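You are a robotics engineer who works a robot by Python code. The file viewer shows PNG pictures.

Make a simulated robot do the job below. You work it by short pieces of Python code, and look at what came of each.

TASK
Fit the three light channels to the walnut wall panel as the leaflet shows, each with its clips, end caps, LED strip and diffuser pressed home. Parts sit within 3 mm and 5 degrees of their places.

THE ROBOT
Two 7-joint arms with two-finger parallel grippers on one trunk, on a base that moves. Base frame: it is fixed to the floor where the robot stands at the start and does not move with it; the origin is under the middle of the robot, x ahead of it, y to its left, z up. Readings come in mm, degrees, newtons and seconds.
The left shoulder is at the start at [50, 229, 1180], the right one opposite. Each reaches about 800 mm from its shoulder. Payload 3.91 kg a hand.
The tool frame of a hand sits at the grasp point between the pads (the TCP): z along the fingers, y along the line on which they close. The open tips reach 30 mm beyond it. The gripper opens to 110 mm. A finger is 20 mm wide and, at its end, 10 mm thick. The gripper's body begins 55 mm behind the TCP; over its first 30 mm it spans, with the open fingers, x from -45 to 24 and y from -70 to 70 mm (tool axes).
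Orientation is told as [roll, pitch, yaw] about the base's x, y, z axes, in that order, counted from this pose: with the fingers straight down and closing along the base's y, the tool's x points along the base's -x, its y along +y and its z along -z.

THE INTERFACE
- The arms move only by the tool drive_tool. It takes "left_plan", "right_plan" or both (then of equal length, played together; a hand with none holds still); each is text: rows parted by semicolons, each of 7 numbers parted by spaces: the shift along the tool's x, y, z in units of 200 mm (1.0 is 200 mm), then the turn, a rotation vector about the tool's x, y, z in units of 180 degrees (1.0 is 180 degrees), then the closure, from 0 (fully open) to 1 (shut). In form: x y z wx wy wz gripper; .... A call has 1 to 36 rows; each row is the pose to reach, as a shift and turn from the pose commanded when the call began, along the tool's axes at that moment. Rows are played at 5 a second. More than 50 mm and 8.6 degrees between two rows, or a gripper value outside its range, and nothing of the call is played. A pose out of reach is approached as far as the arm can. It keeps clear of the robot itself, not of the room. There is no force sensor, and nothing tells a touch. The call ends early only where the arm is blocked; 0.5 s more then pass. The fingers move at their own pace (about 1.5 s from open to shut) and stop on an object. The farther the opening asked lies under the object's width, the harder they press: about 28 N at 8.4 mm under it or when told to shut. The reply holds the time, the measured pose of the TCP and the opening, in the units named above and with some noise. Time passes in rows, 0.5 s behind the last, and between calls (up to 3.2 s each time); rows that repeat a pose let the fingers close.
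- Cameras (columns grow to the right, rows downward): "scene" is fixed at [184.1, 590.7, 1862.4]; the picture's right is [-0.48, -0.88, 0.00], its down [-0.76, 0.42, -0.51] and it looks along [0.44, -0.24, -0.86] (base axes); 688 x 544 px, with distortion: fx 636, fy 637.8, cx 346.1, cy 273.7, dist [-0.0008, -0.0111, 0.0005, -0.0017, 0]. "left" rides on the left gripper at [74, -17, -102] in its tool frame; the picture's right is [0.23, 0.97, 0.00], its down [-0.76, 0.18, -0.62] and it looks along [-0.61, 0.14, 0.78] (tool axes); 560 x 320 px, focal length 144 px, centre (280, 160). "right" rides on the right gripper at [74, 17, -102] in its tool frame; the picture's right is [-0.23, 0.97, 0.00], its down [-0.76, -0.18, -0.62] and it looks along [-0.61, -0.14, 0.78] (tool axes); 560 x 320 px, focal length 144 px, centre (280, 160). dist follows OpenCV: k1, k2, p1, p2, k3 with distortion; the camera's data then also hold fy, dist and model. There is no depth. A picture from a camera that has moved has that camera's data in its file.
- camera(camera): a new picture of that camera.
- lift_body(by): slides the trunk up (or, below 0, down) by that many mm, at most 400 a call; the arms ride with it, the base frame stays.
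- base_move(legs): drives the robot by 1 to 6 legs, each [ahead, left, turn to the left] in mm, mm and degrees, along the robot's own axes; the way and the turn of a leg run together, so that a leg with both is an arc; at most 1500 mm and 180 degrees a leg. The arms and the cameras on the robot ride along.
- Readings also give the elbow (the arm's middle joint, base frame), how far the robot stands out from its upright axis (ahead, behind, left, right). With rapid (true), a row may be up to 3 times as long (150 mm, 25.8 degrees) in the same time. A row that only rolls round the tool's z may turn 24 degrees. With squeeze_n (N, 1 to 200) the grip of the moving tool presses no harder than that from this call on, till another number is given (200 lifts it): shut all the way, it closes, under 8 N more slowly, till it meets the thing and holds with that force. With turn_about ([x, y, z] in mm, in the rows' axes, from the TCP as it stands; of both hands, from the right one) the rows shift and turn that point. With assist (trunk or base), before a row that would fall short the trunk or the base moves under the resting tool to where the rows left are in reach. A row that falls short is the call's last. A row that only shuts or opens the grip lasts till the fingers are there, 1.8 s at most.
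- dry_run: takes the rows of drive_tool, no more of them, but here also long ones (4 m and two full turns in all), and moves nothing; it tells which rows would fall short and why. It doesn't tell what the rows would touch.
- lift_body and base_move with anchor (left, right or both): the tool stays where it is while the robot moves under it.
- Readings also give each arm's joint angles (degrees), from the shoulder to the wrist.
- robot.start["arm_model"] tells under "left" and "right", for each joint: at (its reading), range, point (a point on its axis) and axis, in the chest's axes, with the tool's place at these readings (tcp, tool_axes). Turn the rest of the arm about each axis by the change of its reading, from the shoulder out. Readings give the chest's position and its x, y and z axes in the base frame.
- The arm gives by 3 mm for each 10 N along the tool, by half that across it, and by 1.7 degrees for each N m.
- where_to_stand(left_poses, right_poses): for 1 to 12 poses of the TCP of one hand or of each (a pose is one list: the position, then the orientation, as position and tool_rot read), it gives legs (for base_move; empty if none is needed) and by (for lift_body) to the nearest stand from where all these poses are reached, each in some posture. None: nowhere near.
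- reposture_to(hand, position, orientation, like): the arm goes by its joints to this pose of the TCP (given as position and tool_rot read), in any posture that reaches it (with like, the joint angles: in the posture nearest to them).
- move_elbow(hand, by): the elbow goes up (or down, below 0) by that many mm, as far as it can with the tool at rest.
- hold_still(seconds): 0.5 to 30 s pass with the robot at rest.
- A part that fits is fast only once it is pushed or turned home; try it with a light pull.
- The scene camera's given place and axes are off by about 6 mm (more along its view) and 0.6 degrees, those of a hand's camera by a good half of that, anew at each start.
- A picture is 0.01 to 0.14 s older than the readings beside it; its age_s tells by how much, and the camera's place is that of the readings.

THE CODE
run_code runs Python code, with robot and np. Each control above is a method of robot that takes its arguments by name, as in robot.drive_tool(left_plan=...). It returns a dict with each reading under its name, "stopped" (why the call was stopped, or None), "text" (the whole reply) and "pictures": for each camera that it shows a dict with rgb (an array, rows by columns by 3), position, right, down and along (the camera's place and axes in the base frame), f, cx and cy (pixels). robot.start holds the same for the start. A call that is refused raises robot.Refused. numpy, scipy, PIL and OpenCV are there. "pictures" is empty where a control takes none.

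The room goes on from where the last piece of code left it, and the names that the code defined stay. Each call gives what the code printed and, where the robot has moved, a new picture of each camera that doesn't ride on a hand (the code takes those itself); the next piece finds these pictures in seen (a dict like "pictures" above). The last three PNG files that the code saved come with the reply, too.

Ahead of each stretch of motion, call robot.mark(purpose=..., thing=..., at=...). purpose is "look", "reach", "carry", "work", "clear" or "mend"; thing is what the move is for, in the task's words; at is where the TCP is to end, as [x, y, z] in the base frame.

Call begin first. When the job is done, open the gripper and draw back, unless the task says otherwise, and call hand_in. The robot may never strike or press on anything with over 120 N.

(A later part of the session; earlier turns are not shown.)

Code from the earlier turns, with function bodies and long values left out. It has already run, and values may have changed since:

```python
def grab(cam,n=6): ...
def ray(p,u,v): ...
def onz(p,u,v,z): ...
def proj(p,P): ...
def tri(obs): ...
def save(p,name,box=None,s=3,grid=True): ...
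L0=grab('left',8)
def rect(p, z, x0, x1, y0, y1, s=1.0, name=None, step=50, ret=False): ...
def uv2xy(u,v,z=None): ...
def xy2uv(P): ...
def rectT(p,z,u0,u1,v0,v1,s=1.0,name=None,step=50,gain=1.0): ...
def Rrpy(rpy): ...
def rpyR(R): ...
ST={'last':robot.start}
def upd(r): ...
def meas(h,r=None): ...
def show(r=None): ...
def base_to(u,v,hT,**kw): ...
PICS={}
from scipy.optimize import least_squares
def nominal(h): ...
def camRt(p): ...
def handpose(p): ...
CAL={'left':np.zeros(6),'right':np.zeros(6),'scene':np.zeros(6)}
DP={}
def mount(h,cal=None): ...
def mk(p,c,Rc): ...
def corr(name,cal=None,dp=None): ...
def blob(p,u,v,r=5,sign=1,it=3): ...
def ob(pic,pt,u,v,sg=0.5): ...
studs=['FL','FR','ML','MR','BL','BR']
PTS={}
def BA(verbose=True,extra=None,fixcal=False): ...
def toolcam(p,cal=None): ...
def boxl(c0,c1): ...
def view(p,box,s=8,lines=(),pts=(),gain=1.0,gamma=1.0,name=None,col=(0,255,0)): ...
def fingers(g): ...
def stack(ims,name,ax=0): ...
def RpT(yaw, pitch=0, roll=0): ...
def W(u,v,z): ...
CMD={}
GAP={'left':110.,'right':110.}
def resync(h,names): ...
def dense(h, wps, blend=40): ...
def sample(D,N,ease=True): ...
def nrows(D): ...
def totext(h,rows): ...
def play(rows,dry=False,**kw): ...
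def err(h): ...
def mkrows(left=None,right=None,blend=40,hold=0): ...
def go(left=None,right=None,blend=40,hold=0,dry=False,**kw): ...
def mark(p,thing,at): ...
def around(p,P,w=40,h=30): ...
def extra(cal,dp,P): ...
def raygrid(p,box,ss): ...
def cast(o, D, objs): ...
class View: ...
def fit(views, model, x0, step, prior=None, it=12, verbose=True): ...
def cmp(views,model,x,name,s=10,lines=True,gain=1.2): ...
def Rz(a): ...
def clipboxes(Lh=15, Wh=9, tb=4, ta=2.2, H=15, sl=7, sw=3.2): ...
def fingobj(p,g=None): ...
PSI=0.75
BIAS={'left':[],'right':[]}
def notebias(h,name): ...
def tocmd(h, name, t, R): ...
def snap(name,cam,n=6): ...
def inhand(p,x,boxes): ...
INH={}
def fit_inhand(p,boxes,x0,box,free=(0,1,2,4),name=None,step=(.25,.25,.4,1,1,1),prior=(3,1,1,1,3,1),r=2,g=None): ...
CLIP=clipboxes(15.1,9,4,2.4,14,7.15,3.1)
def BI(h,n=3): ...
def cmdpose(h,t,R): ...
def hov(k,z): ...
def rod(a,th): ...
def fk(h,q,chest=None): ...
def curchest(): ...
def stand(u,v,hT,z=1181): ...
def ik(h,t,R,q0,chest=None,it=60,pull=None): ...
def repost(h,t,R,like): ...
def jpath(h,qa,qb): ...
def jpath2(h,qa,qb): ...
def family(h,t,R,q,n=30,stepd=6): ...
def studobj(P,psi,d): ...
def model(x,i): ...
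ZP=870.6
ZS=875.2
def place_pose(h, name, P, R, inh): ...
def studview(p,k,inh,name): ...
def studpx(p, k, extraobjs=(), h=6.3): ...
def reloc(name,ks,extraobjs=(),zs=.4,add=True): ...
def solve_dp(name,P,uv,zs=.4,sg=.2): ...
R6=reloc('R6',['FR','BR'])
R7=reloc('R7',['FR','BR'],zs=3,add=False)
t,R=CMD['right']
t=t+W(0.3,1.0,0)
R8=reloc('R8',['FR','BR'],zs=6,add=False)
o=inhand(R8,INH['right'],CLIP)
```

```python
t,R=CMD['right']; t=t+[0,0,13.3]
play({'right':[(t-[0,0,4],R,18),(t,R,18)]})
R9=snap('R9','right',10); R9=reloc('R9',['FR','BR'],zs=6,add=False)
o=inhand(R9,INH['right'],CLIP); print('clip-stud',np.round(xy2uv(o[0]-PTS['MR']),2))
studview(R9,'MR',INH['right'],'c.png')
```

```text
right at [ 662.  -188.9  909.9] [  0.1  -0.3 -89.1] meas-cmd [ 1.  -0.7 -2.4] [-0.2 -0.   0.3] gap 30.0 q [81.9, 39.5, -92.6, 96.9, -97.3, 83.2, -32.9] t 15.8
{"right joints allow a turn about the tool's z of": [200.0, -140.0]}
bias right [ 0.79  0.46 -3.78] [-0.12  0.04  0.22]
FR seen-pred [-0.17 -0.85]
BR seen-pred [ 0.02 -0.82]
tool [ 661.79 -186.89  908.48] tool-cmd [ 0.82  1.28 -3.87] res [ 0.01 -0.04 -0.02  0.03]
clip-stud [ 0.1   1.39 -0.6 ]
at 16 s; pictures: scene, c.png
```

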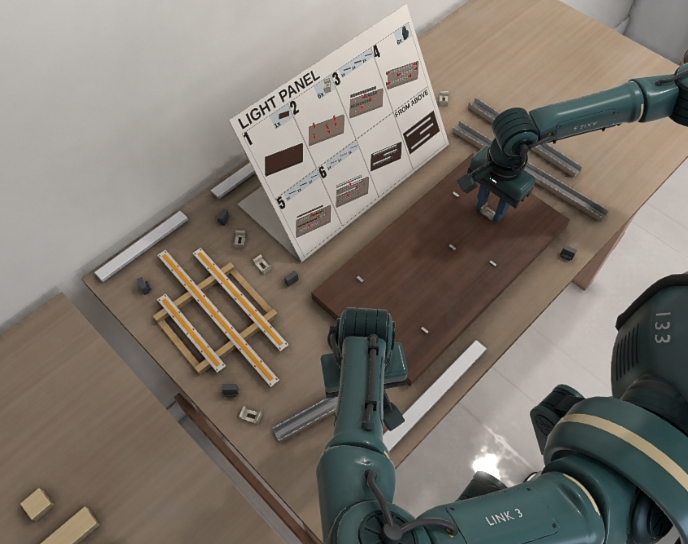

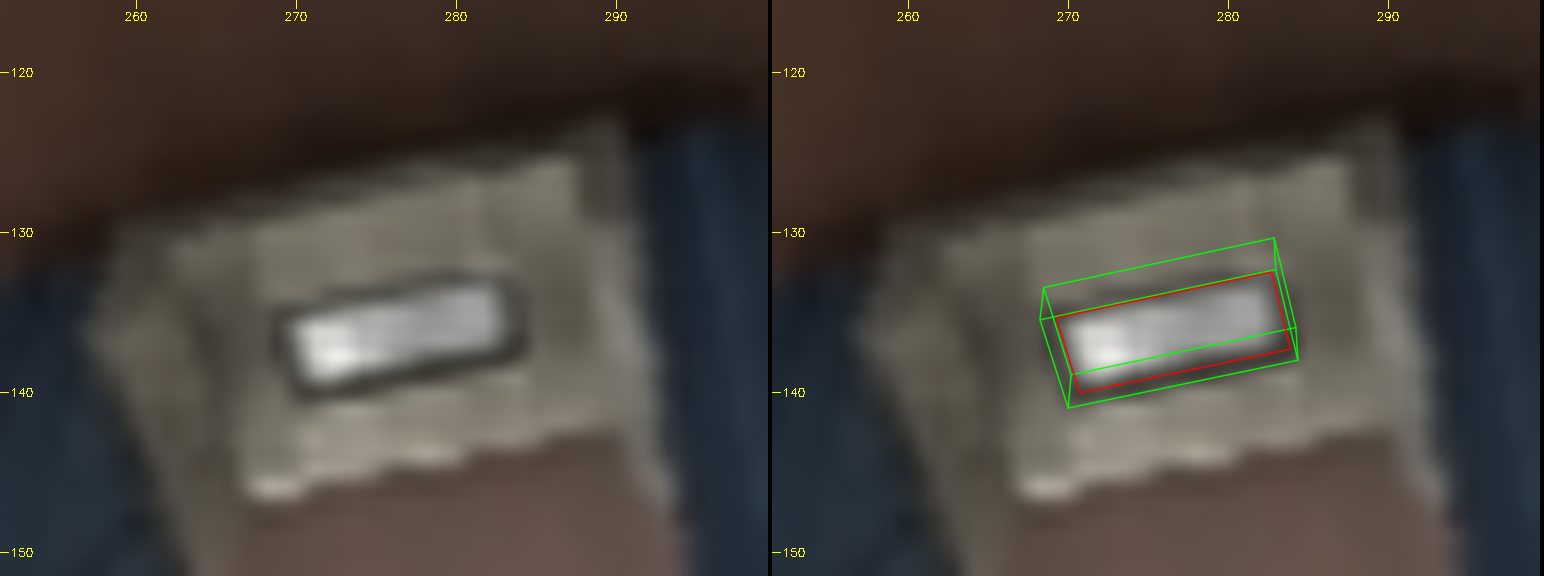

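```python
ZT=847.2; ZP=872.0; ZS=875.4
t,R=CMD['right']; t=t+W(0,0.5,-3.3)
mark('clear','clip',W(700,-280,1000))
CM=CMD['right']
rows={'right':[(t,R,18),(t,R,46)]}
CMD['right']=(t,R); GAP['right']=46
more=mkrows(right=[(t+[0,0,40],R),(W(700,-280,1000),RpT(-75),50)]); CMD['right']=CM
rows['right']+=more['right']; play(rows)
R10=snap('R10','right',10); S3=snap('S3','scene')
save(R10,'r.png',(0,0,560,220),3)
```

```text
right at [ 702.1 -282.2  998.9] [  0.2   0.2 -75.1] meas-cmd [ 2.1 -2.2 -1.1] [ 0.2 -0.1 -0.1] gap 50.8 q [89.9, 47.4, -87.2, 88.3, -90.0, 92.6, -64.1] t 18.4
{"right joints allow a turn about the tool's z of": [230.0, -100.0]}
bias right [ 1.79 -1.31 -0.27] [ 0.26 -0.09 -0.08]
at 18 s; pictures: scene, r.png
```

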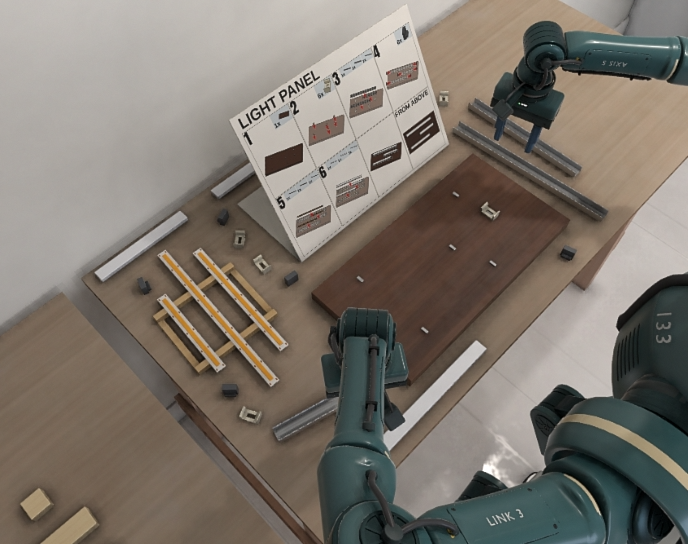

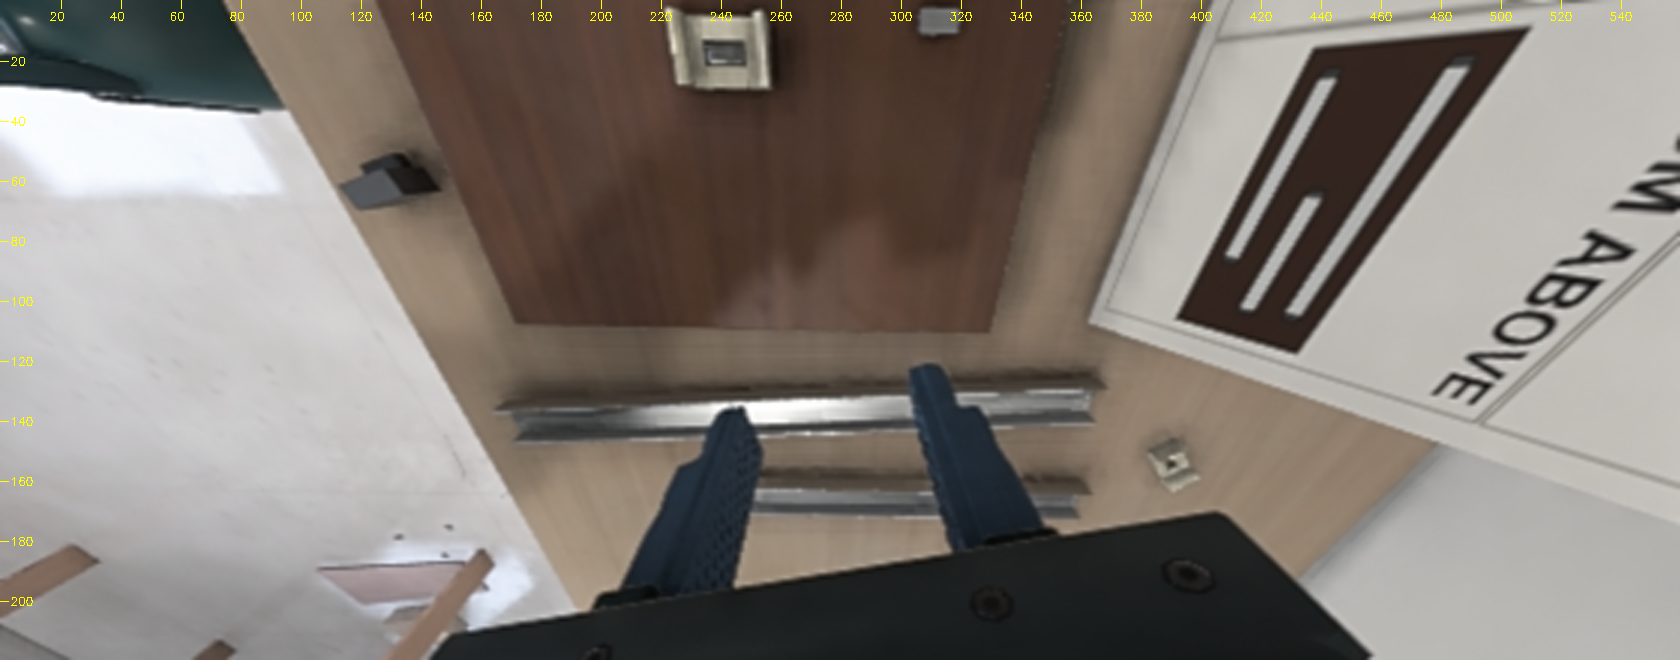

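```python
mark('carry','clip',hov('FL',908))
qa=np.array(ST['last']['left_joint angles']); done=False
for (u,v,z,ya),q0 in(((584,90,965,-89),[93,35,-98,113,90,-83,-12]),((584,90,965,-89),[110,31,-118,113,100,-68,-13]),((584,90,1005,-60),[98,36,-95,113,95,-87,18]),((584,90,985,-89),[87,36,-87,113,-91,92,168]),((584,90,985,-30),[87,36,-87,113,-91,92,-133]),((584,90,985,-60),[60,20,-50,113,80,-110,10])):
    qb,e,P=ik('left',W(u,v,z),RpT(ya),q0); print(np.round(qb),np.round(jpath2('left',qa,qb)))
    try:
        repost('left',W(u,v,z),RpT(ya),qb); done=True; print('ok',z); break
    except robot.Refused as ex: print(z,ex)
show()
```

```text
[ 94.  36. -98. 114.  90. -84. -12.] [ 33. 141.  27.]
965 it found no way there; nothing moved
[ 110.   32. -118.  114.  100.  -68.  -13.] [ 24. 123.  35.]
965 it found no way there; nothing moved
[ 98.  36. -95. 114.  95. -87.  17.] [ 29. 137.  28.]
1005 it found no way there; nothing moved
[ 87.  36. -86. 114. -92.  93. 168.] [  0. 212.  96.]
985 it found no way there; nothing moved
[  87.   36.  -87.  114.  -91.   92. -133.] [  0. 211.  96.]
985 it found no way there; nothing moved
[ 87.  36. -87. 114.  89. -92.  17.] [ 45. 146.  24.]
985 it found no way there; nothing moved
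left uvz [555.9 270.7 986.2] rpyT [ -0.1   0.1 -35.1] gap 30.0 q [-38.7, 123.9, 27.9, 123.5, 104.6, -63.5, 14.1] elb [ 366.  460. 1306.]
right uvz [ 702.1 -282.2  998.9] rpyT [  0.2   0.2 -75.1] gap 50.8 q [89.9, 47.4, -87.2, 88.3, -90.0, 92.6, -64.1] elb [ 464. -462. 1178.]
t 18.4 stopped None base [186.8, 32.4, 15.7] chest [ 187.   -19.  1175.3] out [575.0, 295.0, 555.0, 507.0]
at 18 s; pictures: scene
```

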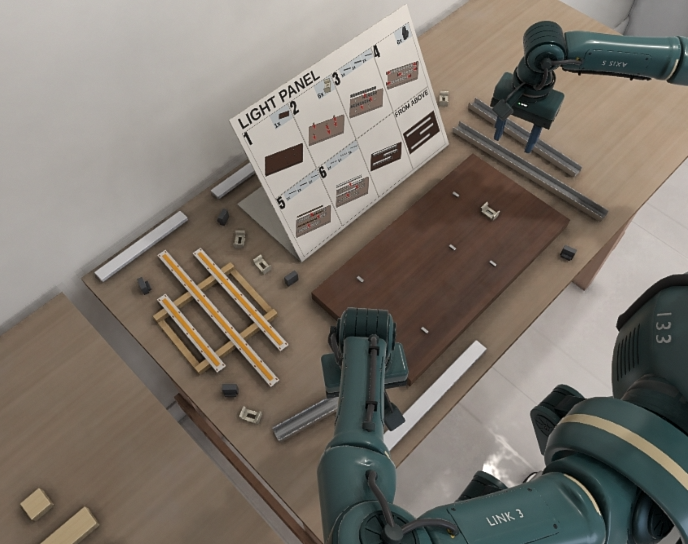

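```python
def pose6(P,R): return [*map(float,P),*map(float,rpyR(R))]
for U in(860,890,920,950,980,1010):
    r=robot.where_to_stand(left_poses=[pose6(W(U,210,885),RpT(-45))],right_poses=[pose6(W(U,-300,885),RpT(-45))]); print(U,r['text'].replace('\n',' '))
for uc in(200,250,300):
    print(uc,[ (vc,round(ik('left',hov('FL',900),RpT(-89),qa,stand(uc,vc,0,1178),it=100)[1])) for vc in(-60,-100,-140,-180,-220)])
L5=corr('L5');R1=corr('R1');R2=corr('R2');S1=corr('S1');R5=corr('R5')
stack([view(L5,(0,0,260,90),5,gamma=.6),view(R5,(0,60,160,200),5,gamma=.6),view(R2,(160,0,360,60),6,gamma=.6)],'c.png')
```

```text
860 legs: [[150.0, 0.0, 0.0]] by: -100.0
890 legs: [[150.0, 0.0, 0.0]] by: -100.0
920 legs: [[150.0, 0.0, 0.0]] by: -100.0
950 legs: [[150.0, 0.0, 0.0]] by: -100.0
980 legs: None by: None
1010 legs: None by: None
200 [(-60, 27), (-100, 0), (-140, 0), (-180, 0), (-220, 0)]
250 [(-60, 8), (-100, 0), (-140, 0), (-180, 0), (-220, 0)]
300 [(-60, 6), (-100, 0), (-140, 0), (-180, 0), (-220, 0)]
at 18 s; pictures: scene, c.png
```

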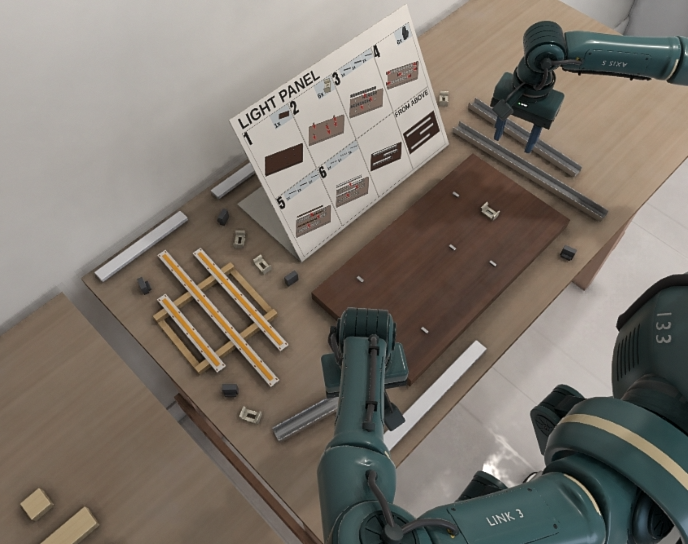

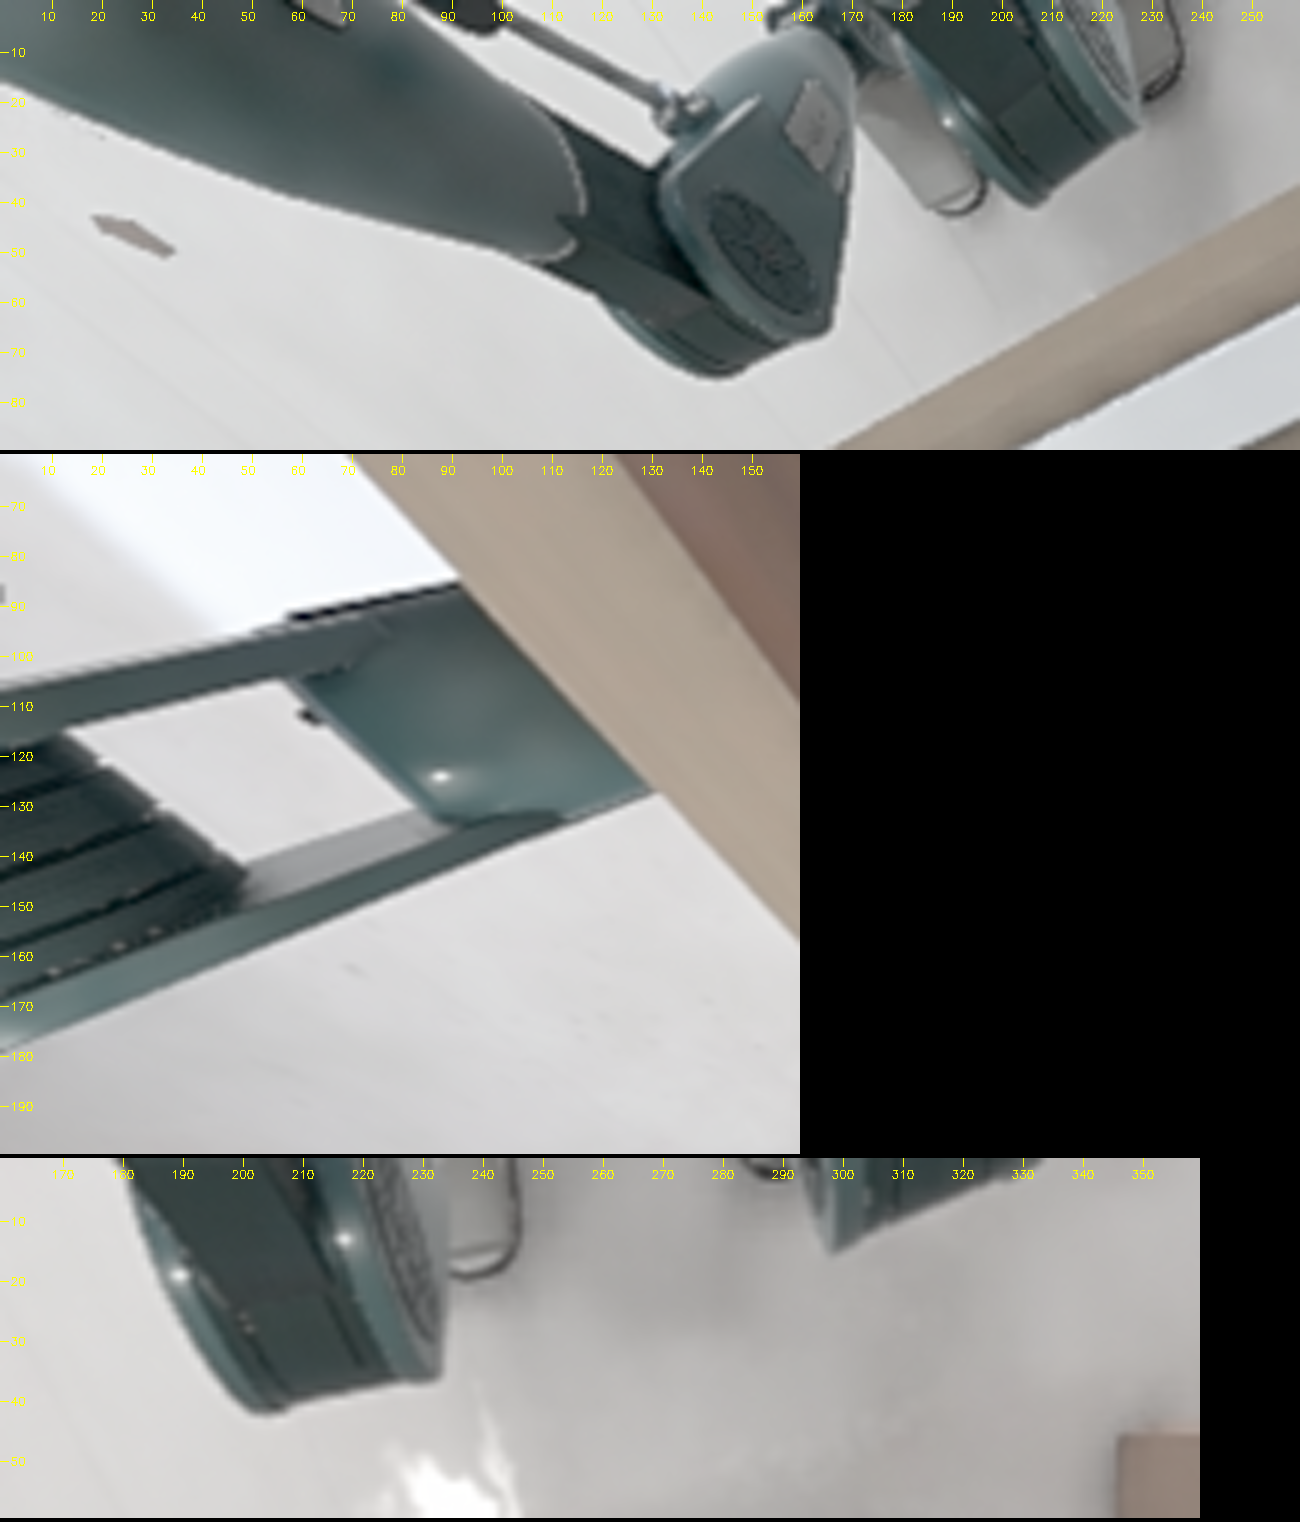

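```python
Sc=corr('S0')
A=onz(Sc,301.3,261.7,849);B=onz(Sc,448.5,143.6,849); e=(B-A)/np.linalg.norm(B-A); LF=[A,B]
for (u,v),Q in (((406.6,3.6),B),((229.3,119),A)):
    o,d=ray(Sc,u,v); t=((Q-o)@e)/(d@e); LF.append(o+t*d)
print(np.round(xy2uv(np.array(LF)),1),np.linalg.norm(A-B),np.linalg.norm(LF[2]-B))
R10=corr('R10'); print('lf corner',xy2uv(onz(R10,362.5,107,849)))
a,b=np.meshgrid(np.linspace(0,1,85),np.linspace(0,1,61)); a=a.ravel()[:,None];b=b.ravel()[:,None]
LFP=(1-b)*((1-a)*LF[0]+a*LF[1])+b*((1-a)*LF[3]+a*LF[2])
tl=toolcam(L0)
for uv in((80,297),(427,305),(145,201),(391,231),(170,169),(372,198),(148,208),(385,233)):
    o,d=ray(tl,*uv); print(uv,np.round(o+d*(22.5-o[0])/d[0],1))
for nm,uv,z in(('wall floor',(182,418),0),('table back',(140,228.5),ZT),('table BL',(81.5,278),ZT),('table FL',(324,543),ZT),('base plate',(237,204),ZT+1)): print(nm,np.round(xy2uv(onz(Sc,*uv,z)),1))
rectT(Sc,ZT+5,640,1120,120,470,3,'a.png',step=20)
rectT(Sc,ZT+5,460,980,-440,-180,2.6,'b.png',step=20)
```

```text
[[ 845.7  132.7  849. ]
 [ 842.8 -287.4  849. ]
 [ 992.  -288.5 1107.7]
 [ 994.1  131.6 1110.7]] 420.14062526825535 298.6658105473374
lf corner [ 844.09798541 -287.71556544  849.        ]
(80, 297) [ 22.5 -50.  -98.9]
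(427, 305) [ 22.5  49.1 -98.2]
(145, 201) [ 22.5 -53.4 -72.7]
(391, 231) [ 22.5  52.6 -73.1]
(170, 169) [ 22.5 -54.3 -55.2]
(372, 198) [ 22.5  53.2 -54. ]
(148, 208) [ 22.5 -50.7 -75.3]
(385, 233) [ 22.5  48.4 -74.4]
wall floor [1117.9  437.     0. ]
table back [1122.   302.5  847.2]
table BL [1106.1  444.2  847.2]
table FL [462.2 440.2 847.2]
base plate [1034.9  131.7  848.2]
at 18 s; pictures: a.png, b.png
```

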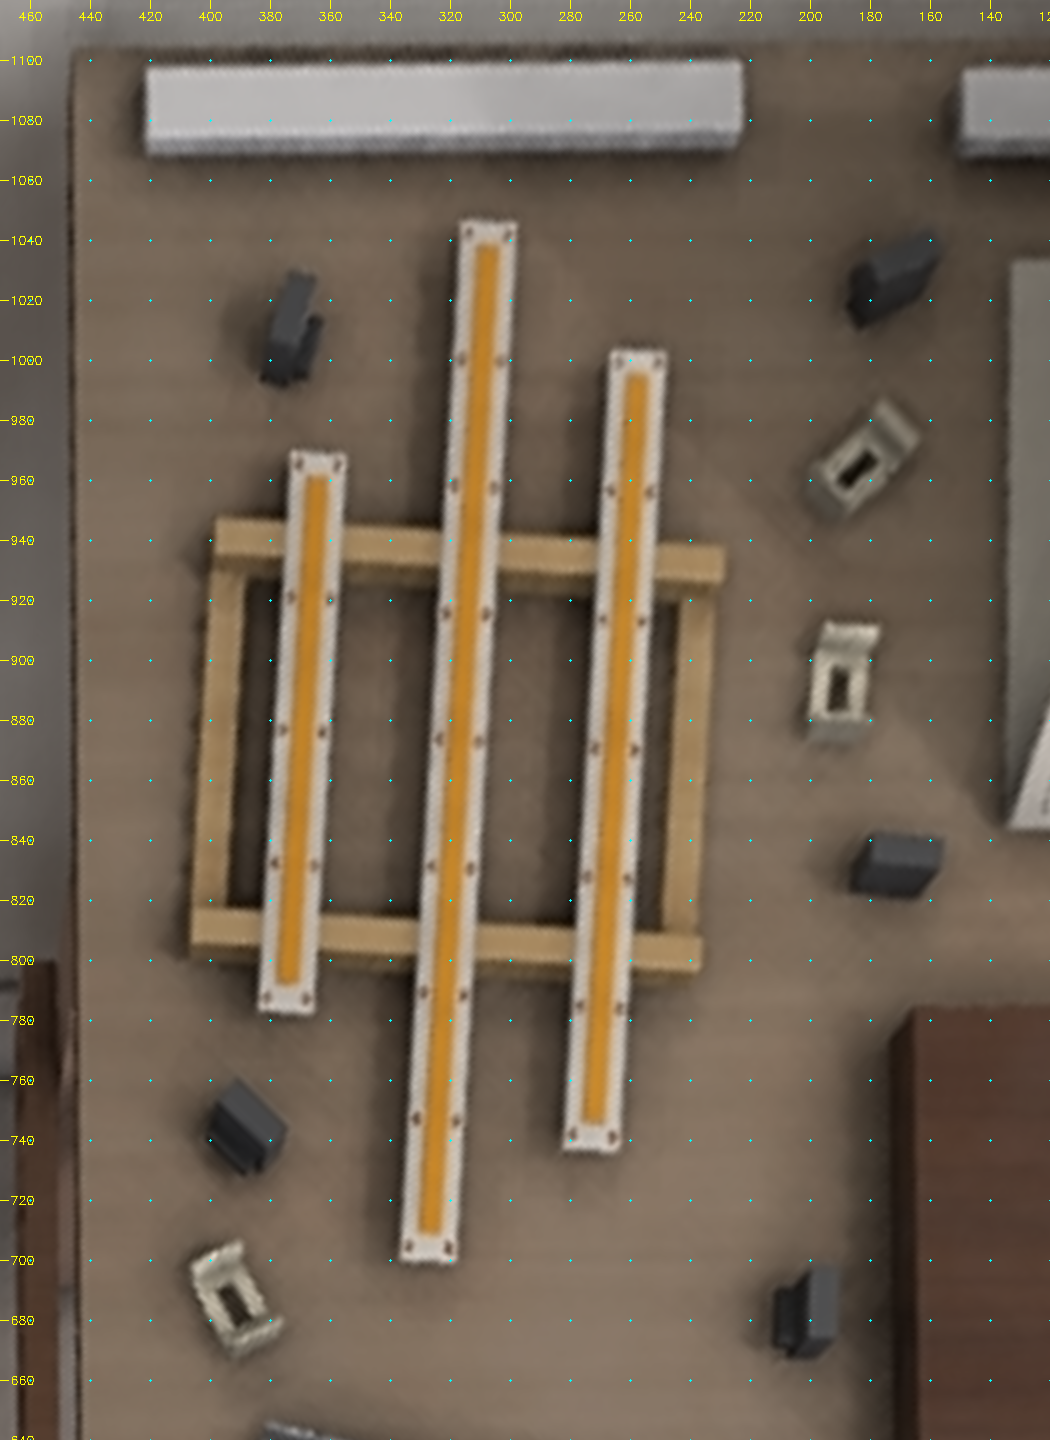

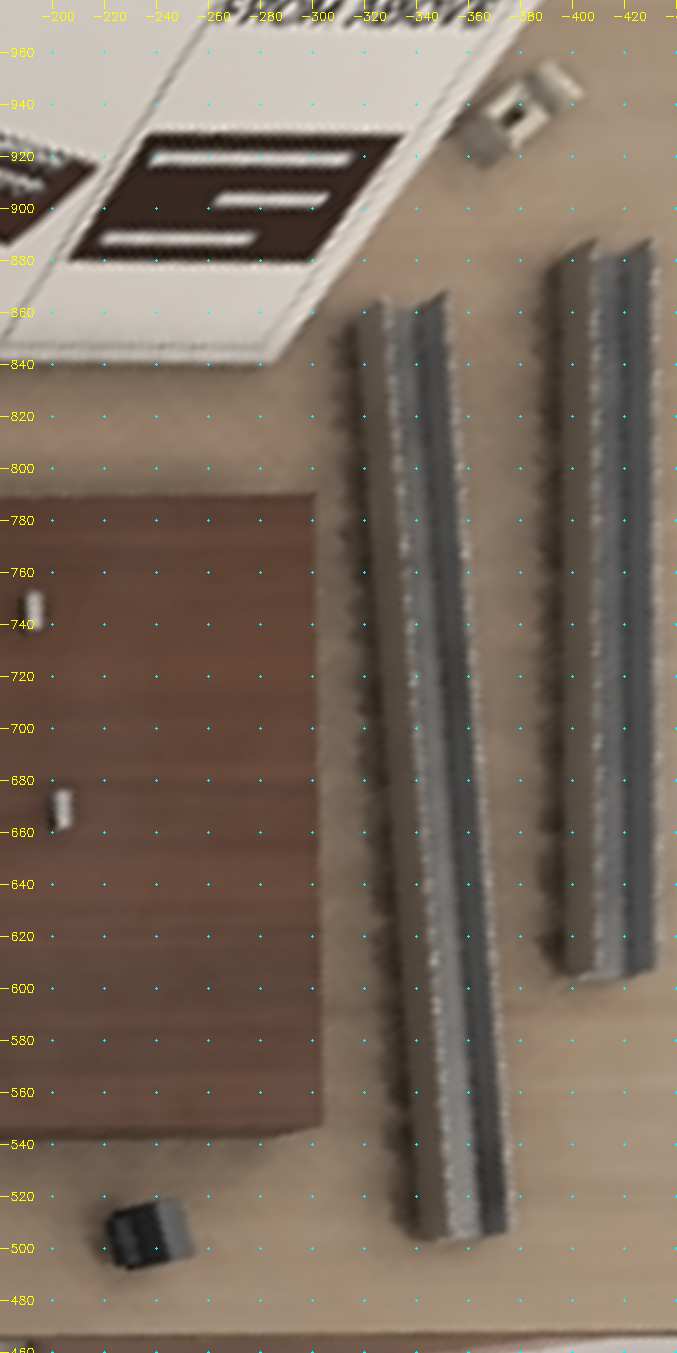

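```python
UW=1122.
def boxd(Q,lo,hi): return np.linalg.norm(np.maximum(np.maximum(np.array(lo)-Q,Q-np.array(hi)),0),axis=1)
def segd(Q,a,b):
    a=np.array(a,float);b=np.array(b,float); s=np.clip((Q-a)@(b-a)/((b-a)@(b-a)+1e-9),0,1); return np.linalg.norm(Q-a-s[:,None]*(b-a),axis=1)
def prims(h,g):
    s=-1 if h=='left' else 1; w=max(55,g/2+15)
    B=[((-10,-g/2-10,5),(10,g/2+10,30)),((-11,-g/2-15,-55),(11,g/2+15,5)),((-45,-w,-85),(24,w,-55)),((-45,-53,-125),(26,53,-85))]
    C=[((0,0,-150),(0,0,-195),52),((85,s*20,-116),(85,s*20,-116),27),((80,s*19,-122),(35,s*8,-150),15)]
    return B,C
def clear(h,t,R,g=50,elbow=None):
    B,C=prims(h,g); Q=(LFP-t)@R; d={}
    if elbow is not None: C=C+[((0,0,-190),R.T@(elbow-t),48)]
    d['leaf']=min([boxd(Q,*b).min() for b in B]+[segd(Q,a,b).min()-r for a,b,r in C])
    cs=np.array([[x,y,z] for lo,hi in B for x in(lo[0],hi[0]) for y in(lo[1],hi[1]) for z in(lo[2],hi[2])]); Pw=xy2uv(cs@R.T+t)
    sp=[(xy2uv(R@np.array(p)+t),r) for a,b,r in C for p in(a,b)]
    d['wall']=UW-max(Pw[:,0].max(),max(p[0]+r for p,r in sp)); d['low']=min(Pw[:,2].min(),min(p[2]-r for p,r in sp))-ZT
    return {k:round(float(v)) for k,v in d.items()}
qr=np.array(ST['last']['right_joint angles'])
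for uc,vc in((300,-140),(320,-140),(320,-170)):
    ch=stand(uc,vc,0,1176)
    for z in(985,936,900):
        q,e,P=ik('left',hov('FL',z),RpT(-89),qa,ch,it=100); print(uc,vc,'L',z,np.round(q),round(e))
    q,e,P=ik('right',W(935,-378,882),RpT(-143),qr,ch,it=100); print('   R',np.round(q),round(e),clear('right',W(935,-378,882),RpT(-143),46,P[3]))
    q,e,P=ik('right',hov('BR',905),RpT(-89),q,ch,it=100); print('   R',np.round(q),round(e),clear('right',hov('BR',905),RpT(-89),46,P[3]))
```

```text
300 -140 L 985 [-39. 126.  34. 143.  99. -62. -17.] 0
300 -140 L 936 [-46. 132.  27. 141.  88. -52. -10.] 0
300 -140 L 900 [-54. 135.  25. 139.  79. -47.  -5.] 0
   R [ 80.  18. -89.  35. -94.  81. -20.] 0 {'leaf': 32, 'wall': 80, 'low': 5}
   R [ 81.  21. -94.  96. -99.  84. -15.] 0 {'leaf': 79, 'wall': 330, 'low': 28}
320 -140 L 985 [-37. 125.  32. 144.  97. -62. -14.] 26
320 -140 L 936 [-45. 131.  26. 144.  85. -52.  -7.] 15
320 -140 L 900 [-53. 135.  24. 143.  75. -48.  -0.] 0
   R [ 79.  24. -90.  47. -95.  81. -13.] 0 {'leaf': 32, 'wall': 80, 'low': 5}
   R [  81.   22.  -94.  100. -100.   84.  -12.] 0 {'leaf': 79, 'wall': 330, 'low': 28}
320 -170 L 985 [-31. 115.  26. 144.  96. -68. -22.] 22
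320 -170 L 936 [-42. 119.  23. 144.  84. -59. -16.] 11
320 -170 L 900 [-46. 131.  15. 143.  75. -45.  -8.] 0
   R [ 79.  21. -90.  47. -95.  81. -10.] 0 {'leaf': 32, 'wall': 80, 'low': 5}
   R [ 81.  17. -94.  97. -99.  84. -10.] 0 {'leaf': 79, 'wall': 330, 'low': 28}
at 18 s; pictures: none, as the robot has not moved
```

```python
def after_base(r):
    for h in CMD: CMD[h]=meas(h,r); BIAS[h]=[]
def chestT(r): 
    return np.array(r['chest position']),Rz(r['robot x, y, heading'][2])
def base_go(u,v,hT,**kw):
    r=base_to(u,v,hT,**kw); after_base(r); show()
    for h in CMD:
        p=grab(h,1); p['state']=r; p['cam']=h; CMD[h]=handpose(p)
    return r
mark('carry','clip',hov('FL',908))
base_go(225,-135,0)
wl=[(hov('FL',950),RpT(-86)),(hov('FL',936),RpT(-90+PSI),None,20)]
r=go(wl,dry=True)
if r['text'].startswith('every'):
    go(wl); L6=snap('L6','left',10); save(L6,'l.png',(0,0,560,220),3)
```

```text
leg [  38.1 -115.9    0.1]
left uvz [592.4 157.3 985. ] rpyT [  0.   0. -35.] gap 30.0 q [-38.7, 123.9, 27.9, 123.5, 104.6, -63.5, 14.1] elb [ 401.  345. 1307.]
right uvz [ 739.8 -394.2  998.6] rpyT [  0.2   0.2 -75. ] gap 50.8 q [89.9, 47.5, -87.2, 88.4, -90.0, 92.5, -64.0] elb [ 500. -576. 1176.]
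t 20.2 stopped None base [254.1, -65.1, 15.9] chest [ 224.3 -132.4 1175. ] out [574.0, 295.0, 556.0, 507.0]
every row is in reach
left at [583.9  86.  935.5] [ -0.1  -0.1 -89.4] meas-cmd [-0.1  0.5 -0.5] [-0.1  0.1 -0.2] gap 30.0 q [-53.6, 135.8, 35.7, 125.8, 97.4, -54.2, -22.6] t 22.4
{"left joints allow a turn about the tool's z of": [150.0, -190.0]}
bias left [ 0.05 -0.32 -0.78] [-0.12  0.03 -0.2 ]
at 22 s; pictures: scene, l.png
```

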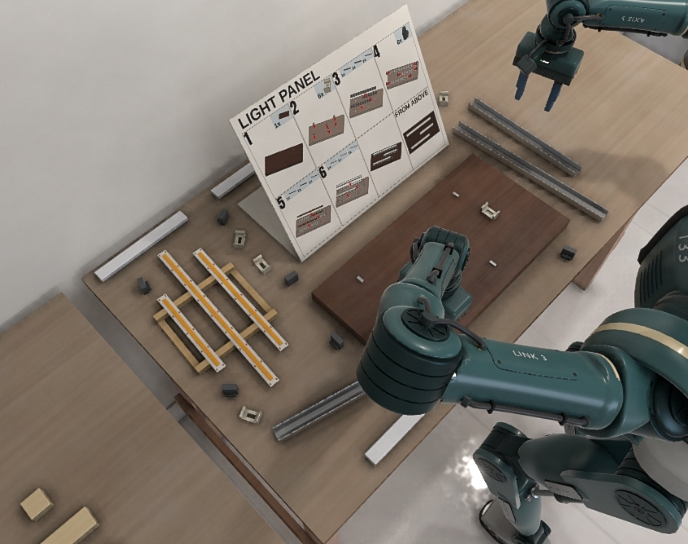

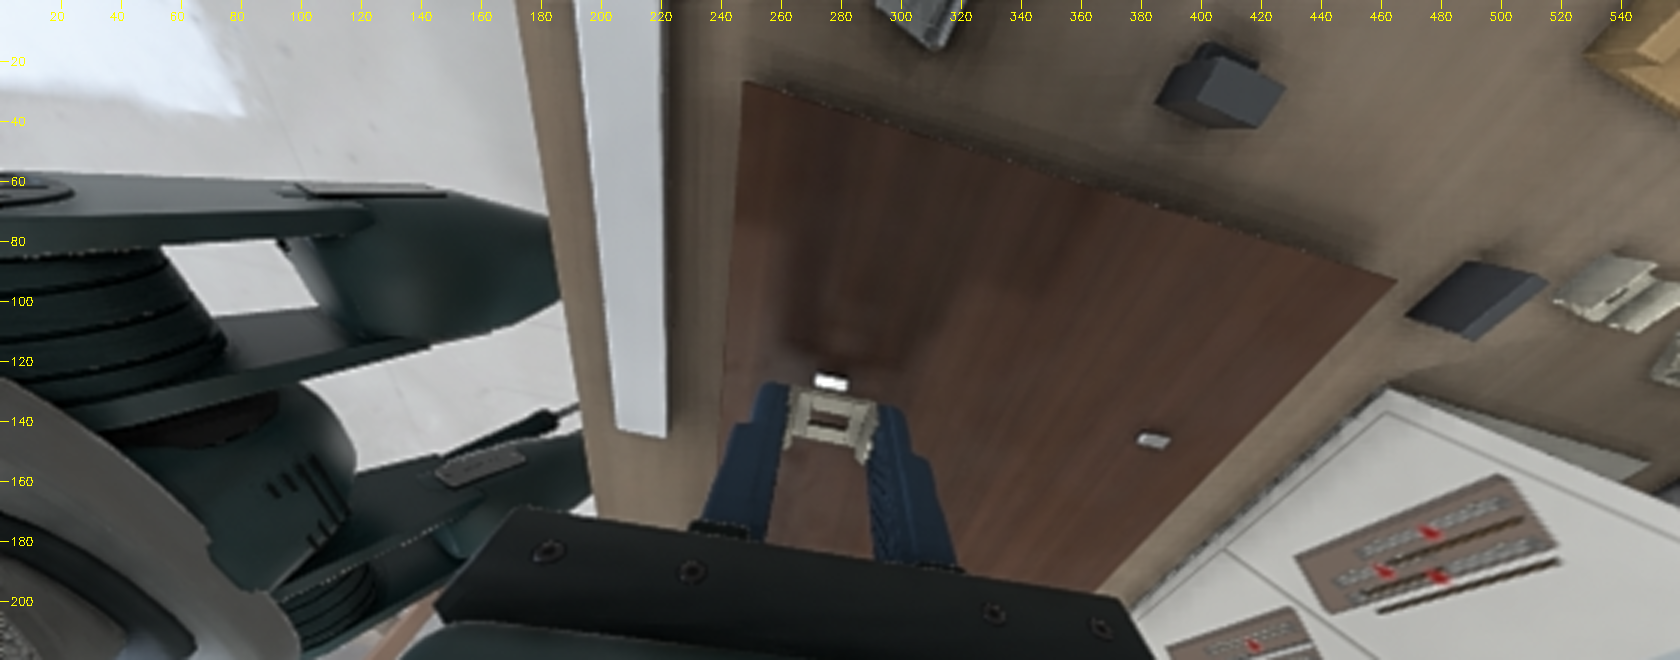

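```python
INH['left']=fit_inhand(corr('L3'),CLIP,[-2,-.5,36.5,0,0,0],(250,115,305,165),free=(0,1))
print('right check',fit_inhand(corr('R3'),CLIP,[-1,-.2,36.7,0,0,0],(250,115,305,165),free=(0,1)))
for k,uv in dict(pFL=(247.5,26.5),pBL=(465.5,93),d1=(205,142.5),d2=(221.8,145.2)).items(): print(k,proj(L6,PTS[k]),uv); ob('L6',k,*uv,.5)
for k in('FL','BL'):
    a,x=studpx(L6,k,[inhand(L6,INH['left'],CLIP)] if k=='FL' else []); print(k,a,xy2uv(x)); ob('L6',k,*a,.25)
for k,uv in dict(pFR=(171,107.3),pBR=(330,110.3),lfR=(362.5,107)).items(): print(k,proj(corr('R10'),PTS[k]),uv); ob('R10',k,*uv,.5)
ob('R10','MR',240.7,17.3,.4); print(proj(corr('R10'),PTS['MR']))
BA(False,extra=extra); print(CAL); print({k:np.round(xy2uv(PTS[k]),1).tolist() for k in studs+['pFL','pFLb','pBL','pFR','pBR']})
L6=corr('L6'); print(xy2uv(L6['tool'][0]-CMD['left'][0]))
studview(L6,'FL',INH['left'],'c.png')
```

```text
fit [-2.26 -0.3 ] rms 7.67 it 1
fit [-0.73 -0.54] rms 8.38 it 2
right check [-0.7343077  -0.54087306 36.7         0.          0.          0.        ]
pFL [248.1870682   25.97433323] (247.5, 26.5)
pBL [464.75021705  90.82418495] (465.5, 93)
d1 [205.44991877 142.2082658 ] (205, 142.5)
d2 [222.08134445 145.19805994] (221.8, 145.2)
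FL [276.49535501 127.17465673] [-0.24453323 -0.94735942]
BL [383.739837   146.31192723] [ 1.03264395 -0.87983203]
pFR [171.82333478 106.30312739] (171, 107.3)
pBR [329.29867063 109.5696591 ] (330, 110.3)
lfR [362.11283481 106.28110386] (362.5, 107)
[241.12317096  15.34837225]
{'left': array([ 4.69117469,  2.80670066, -3.82453926, -0.18626749, -0.02541466,  0.17568844]), 'right': array([-7.37807756,  0.40028456,  9.79692363, -0.49688951,  0.12202504,  0.06777401]), 'scene': array([-1.9833382 , -1.61655837, -0.84855574, -0.20850102, -0.60620527, -0.14352999])}
{'FL': [583.8, 85.1, 875.5], 'FR': [585.6, -104.2, 875.6], 'ML': [660.3, -78.7, 875.5], 'MR': [661.3, -188.6, 875.3], 'BL': [731.8, 91.4, 875.5], 'BR': [735.9, -177.6, 875.5], 'pFL': [539.4, 169.0, 871.2], 'pFLb': [539.4, 169.0, 848.0], 'pBL': [776.2, 171.0, 871.2], 'pFR': [543.4, -288.2, 871.3], 'pBR': [782.4, -286.8, 871.2]}
[ 0.16878443 -0.20291556 -1.26198161]
at 22 s; pictures: c.png
```

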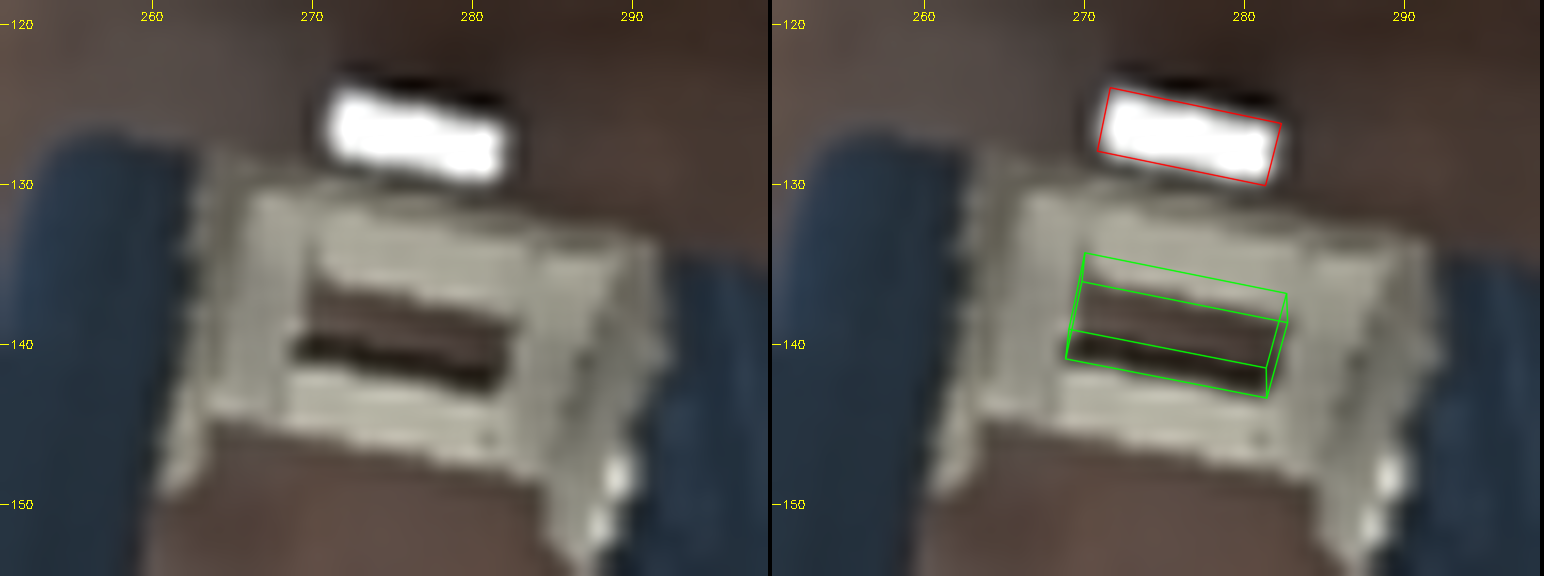

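```python
INH['left']=fit_inhand(corr('L3'),CLIP,[-2,-.5,36.5,0,0,0],(250,115,305,165),free=(0,1))
t,R=place_pose('left','L6',np.r_[PTS['FL'][:2],ZS+1.5],RpT(-90+PSI),INH['left'])
go(left=[(t,R,None,14)])
L7=snap('L7','left',10); L7=reloc('L7',['BL'],add=False)
o=inhand(L7,INH['left'],CLIP); print('clip-stud',np.round(xy2uv(o[0]-PTS['FL']),2))
studview(L7,'FL',INH['left'],'c.png')
```

```text
fit [-2.09 -0.32] rms 7.65 it 1
left at [584.8  88.6 914.2] [ -0.1   0.  -89. ] meas-cmd [ 0.9  1.2 -0.5] [-0.1  0.2  0.1] gap 30.0 q [-56.8, 136.7, 34.3, 124.7, 94.2, -51.6, -21.0] t 23.1
{"left joints allow a turn about the tool's z of": [150.0, -190.0]}
bias left [ 1.39  0.17 -0.79] [-0.19  0.13  0.11]
BL seen-pred [ 2.06 -0.83]
tool [583.81  88.13 913.66] tool-cmd [-0.14  0.7  -1.  ] res [-0.03 -0.08]
clip-stud [-0.36  0.86  1.67]
at 23 s; pictures: scene, c.png
```

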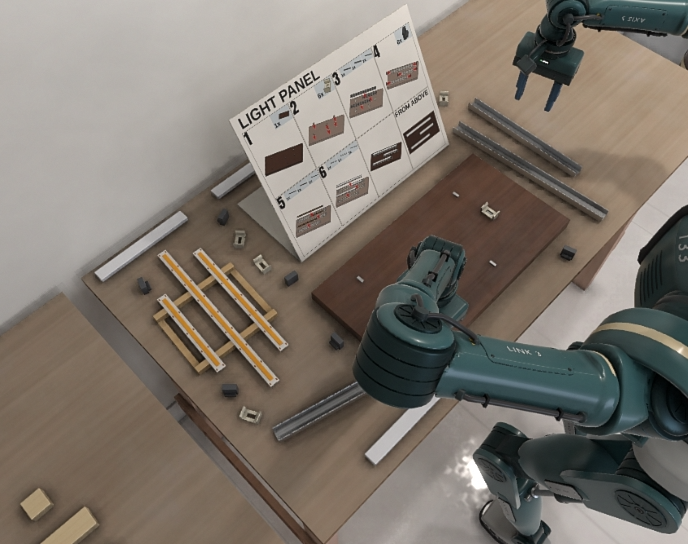

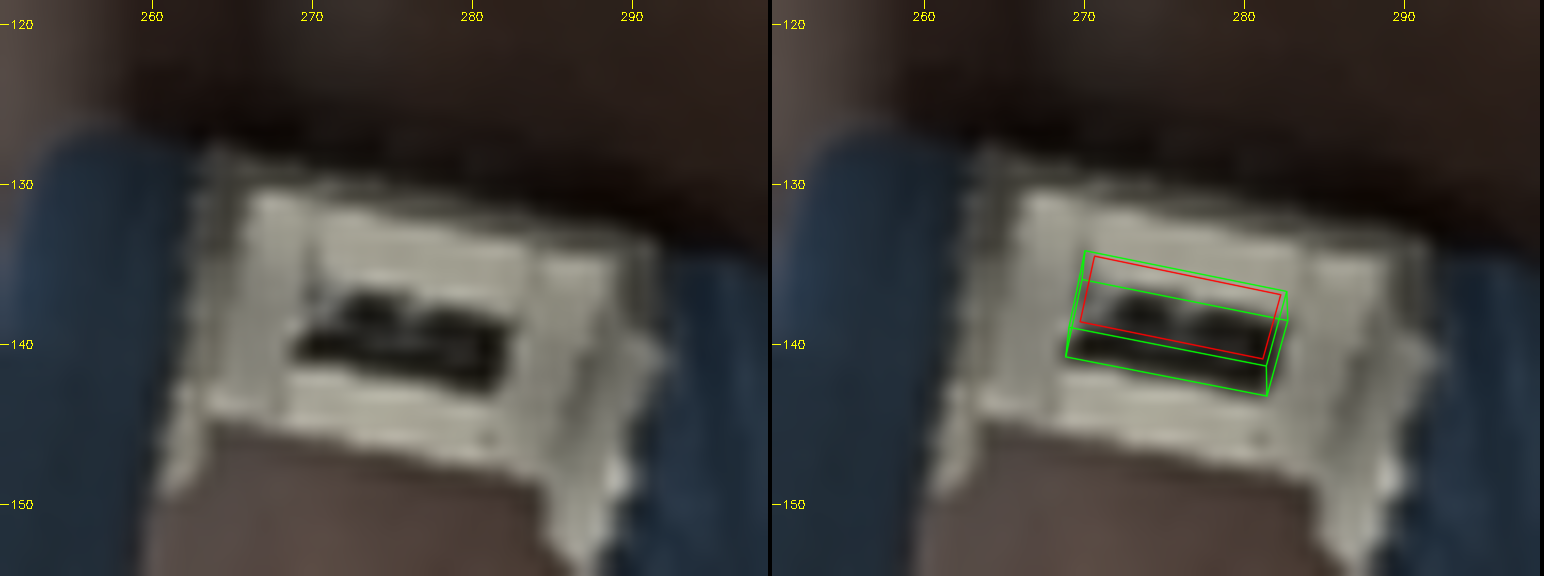

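```python
def zlag(h):
    p=grab(h,1); p['state']=ST['last']; p['cam']=h; t,R=handpose(p); return t,xy2uv(t-CMD[h][0])
def press_pull(h,t,R,g,depth=7,pull=3.5,ax=np.array([0,0,-1.]),pre=(4,1.5),thing='clip',**kw):
    mark('work',thing,t)
    rows=[(t-ax*a,R,g) for a in pre]+[(t+ax*a,R,g) for a in (depth*.15,depth*.55,depth)]
    play({h:rows},**kw); t1,l1=zlag(h); print(' pressed at',np.round(xy2uv(t1),1),'lag',np.round(l1,1))
    if not pull: return t1
    tp=CMD[h][0]; s=(tp-t1)@ax; tq=tp-ax*(s+pull)
    play({h:[(tp-ax*s*.8,R,g),(tq,R,g)]}); t2,l2=zlag(h); print(' pulled at',np.round(xy2uv(t2),1),'lag',np.round(l2,1),'moved',round(float((t1-t2)@ax),1))
    return t2
t,R=place_pose('left','L7',np.r_[PTS['FL'][:2],ZP],RpT(-90+PSI),INH['left']); t=t+W(-.3,.2,0)
press_pull('left',t,R,18)
L8=snap('L8','left',6); studview(L8,'FL',INH['left'],'c.png')
```

```text
left at [583.8  85.3 908.5] [  0.4   0.3 -89.4] meas-cmd [-0.2 -1.5  6. ] [ 0.1 -0.2 -0. ] gap 30.0 q [-57.8, 137.6, 34.1, 124.7, 92.4, -50.7, -19.7] t 24.4
{"left joints allow a turn about the tool's z of": [150.0, -190.0]}
 pressed at [584.3  85.3 908. ] lag [ 0.4 -1.4  5.5]
left at [584.4  85.4 911.7] [  0.3   0.4 -89.4] meas-cmd [ 0.5 -1.3  0.2] [ 0.2 -0.1 -0. ] gap 30.0 q [-57.2, 137.7, 34.2, 125.1, 93.0, -51.1, -19.6] t 25.2
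{"left joints allow a turn about the tool's z of": [150.0, -190.0]}
 pulled at [583.8  85.1 911.1] lag [-0.1 -1.6 -0.4] moved 3.1
bias left [-0.12 -1.63 -0.43] [ 0.2  -0.14  0.02]
at 25 s; pictures: scene, c.png
```

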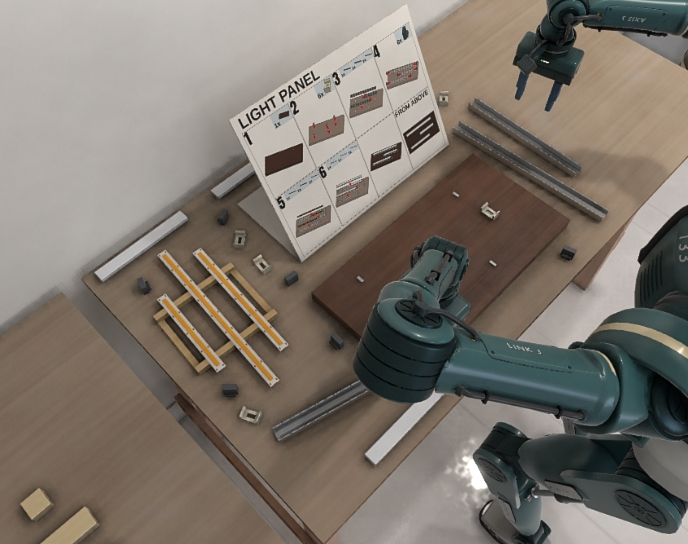

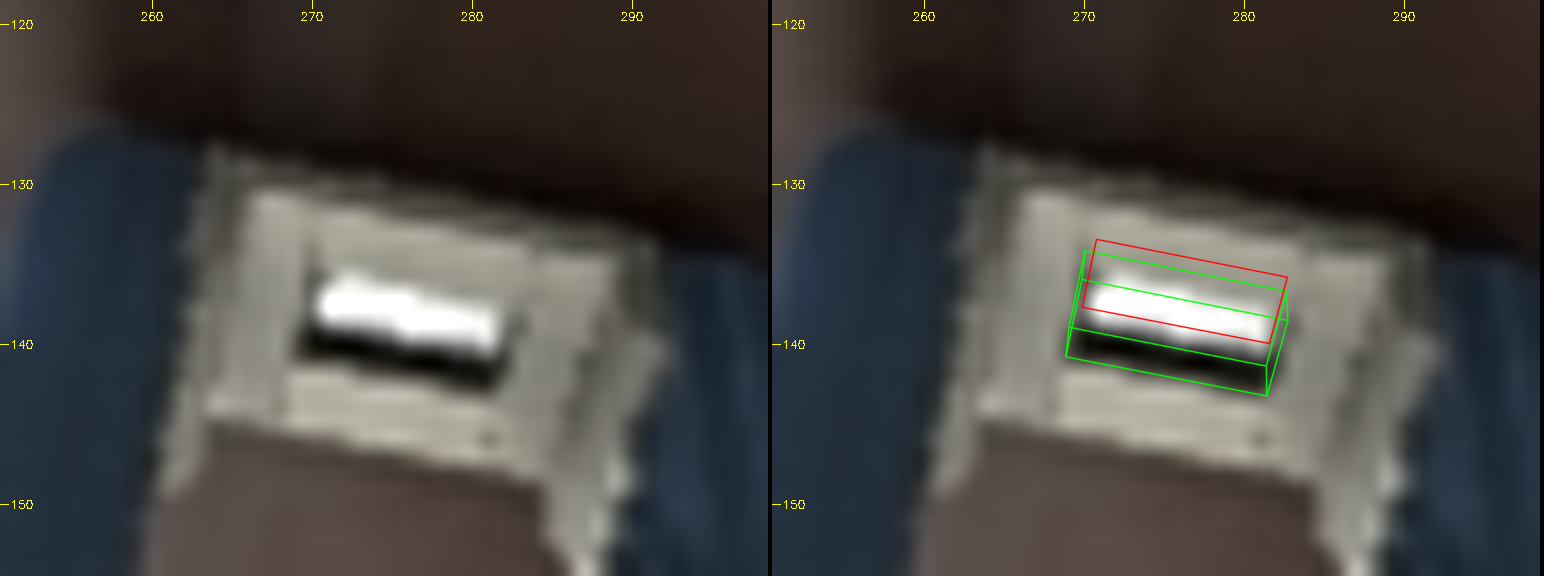

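```python
press_pull('left',t+[0,0,-.5],R,18,depth=11.5,pre=())
L8=snap('L8','left',6); studview(L8,'FL',INH['left'],'c.png')
```

```text
left at [583.7  86.5 907.9] [  0.5   0.4 -89.4] meas-cmd [-0.2 -0.2 10.4] [ 0.2 -0.3 -0. ] gap 30.0 q [-57.9, 137.9, 34.0, 124.5, 92.3, -50.6, -19.5] t 26.1
{"left joints allow a turn about the tool's z of": [150.0, -190.0]}
 pressed at [584.2  86.1 907.6] lag [ 0.2 -0.6 10.1]
left at [584.   85.4 913.4] [  0.3   0.3 -89.4] meas-cmd [ 0.1 -1.3  2.3] [ 0.1 -0.1 -0. ] gap 30.0 q [-57.0, 137.6, 34.1, 124.9, 93.2, -51.1, -19.9] t 26.9
{"left joints allow a turn about the tool's z of": [150.0, -190.0]}
 pulled at [584.6  84.8 911.9] lag [ 0.7 -1.9  0.7] moved 4.2
bias left [ 0.67 -1.94  0.74] [ 0.16 -0.13  0.01]
at 27 s; pictures: scene, c.png
```

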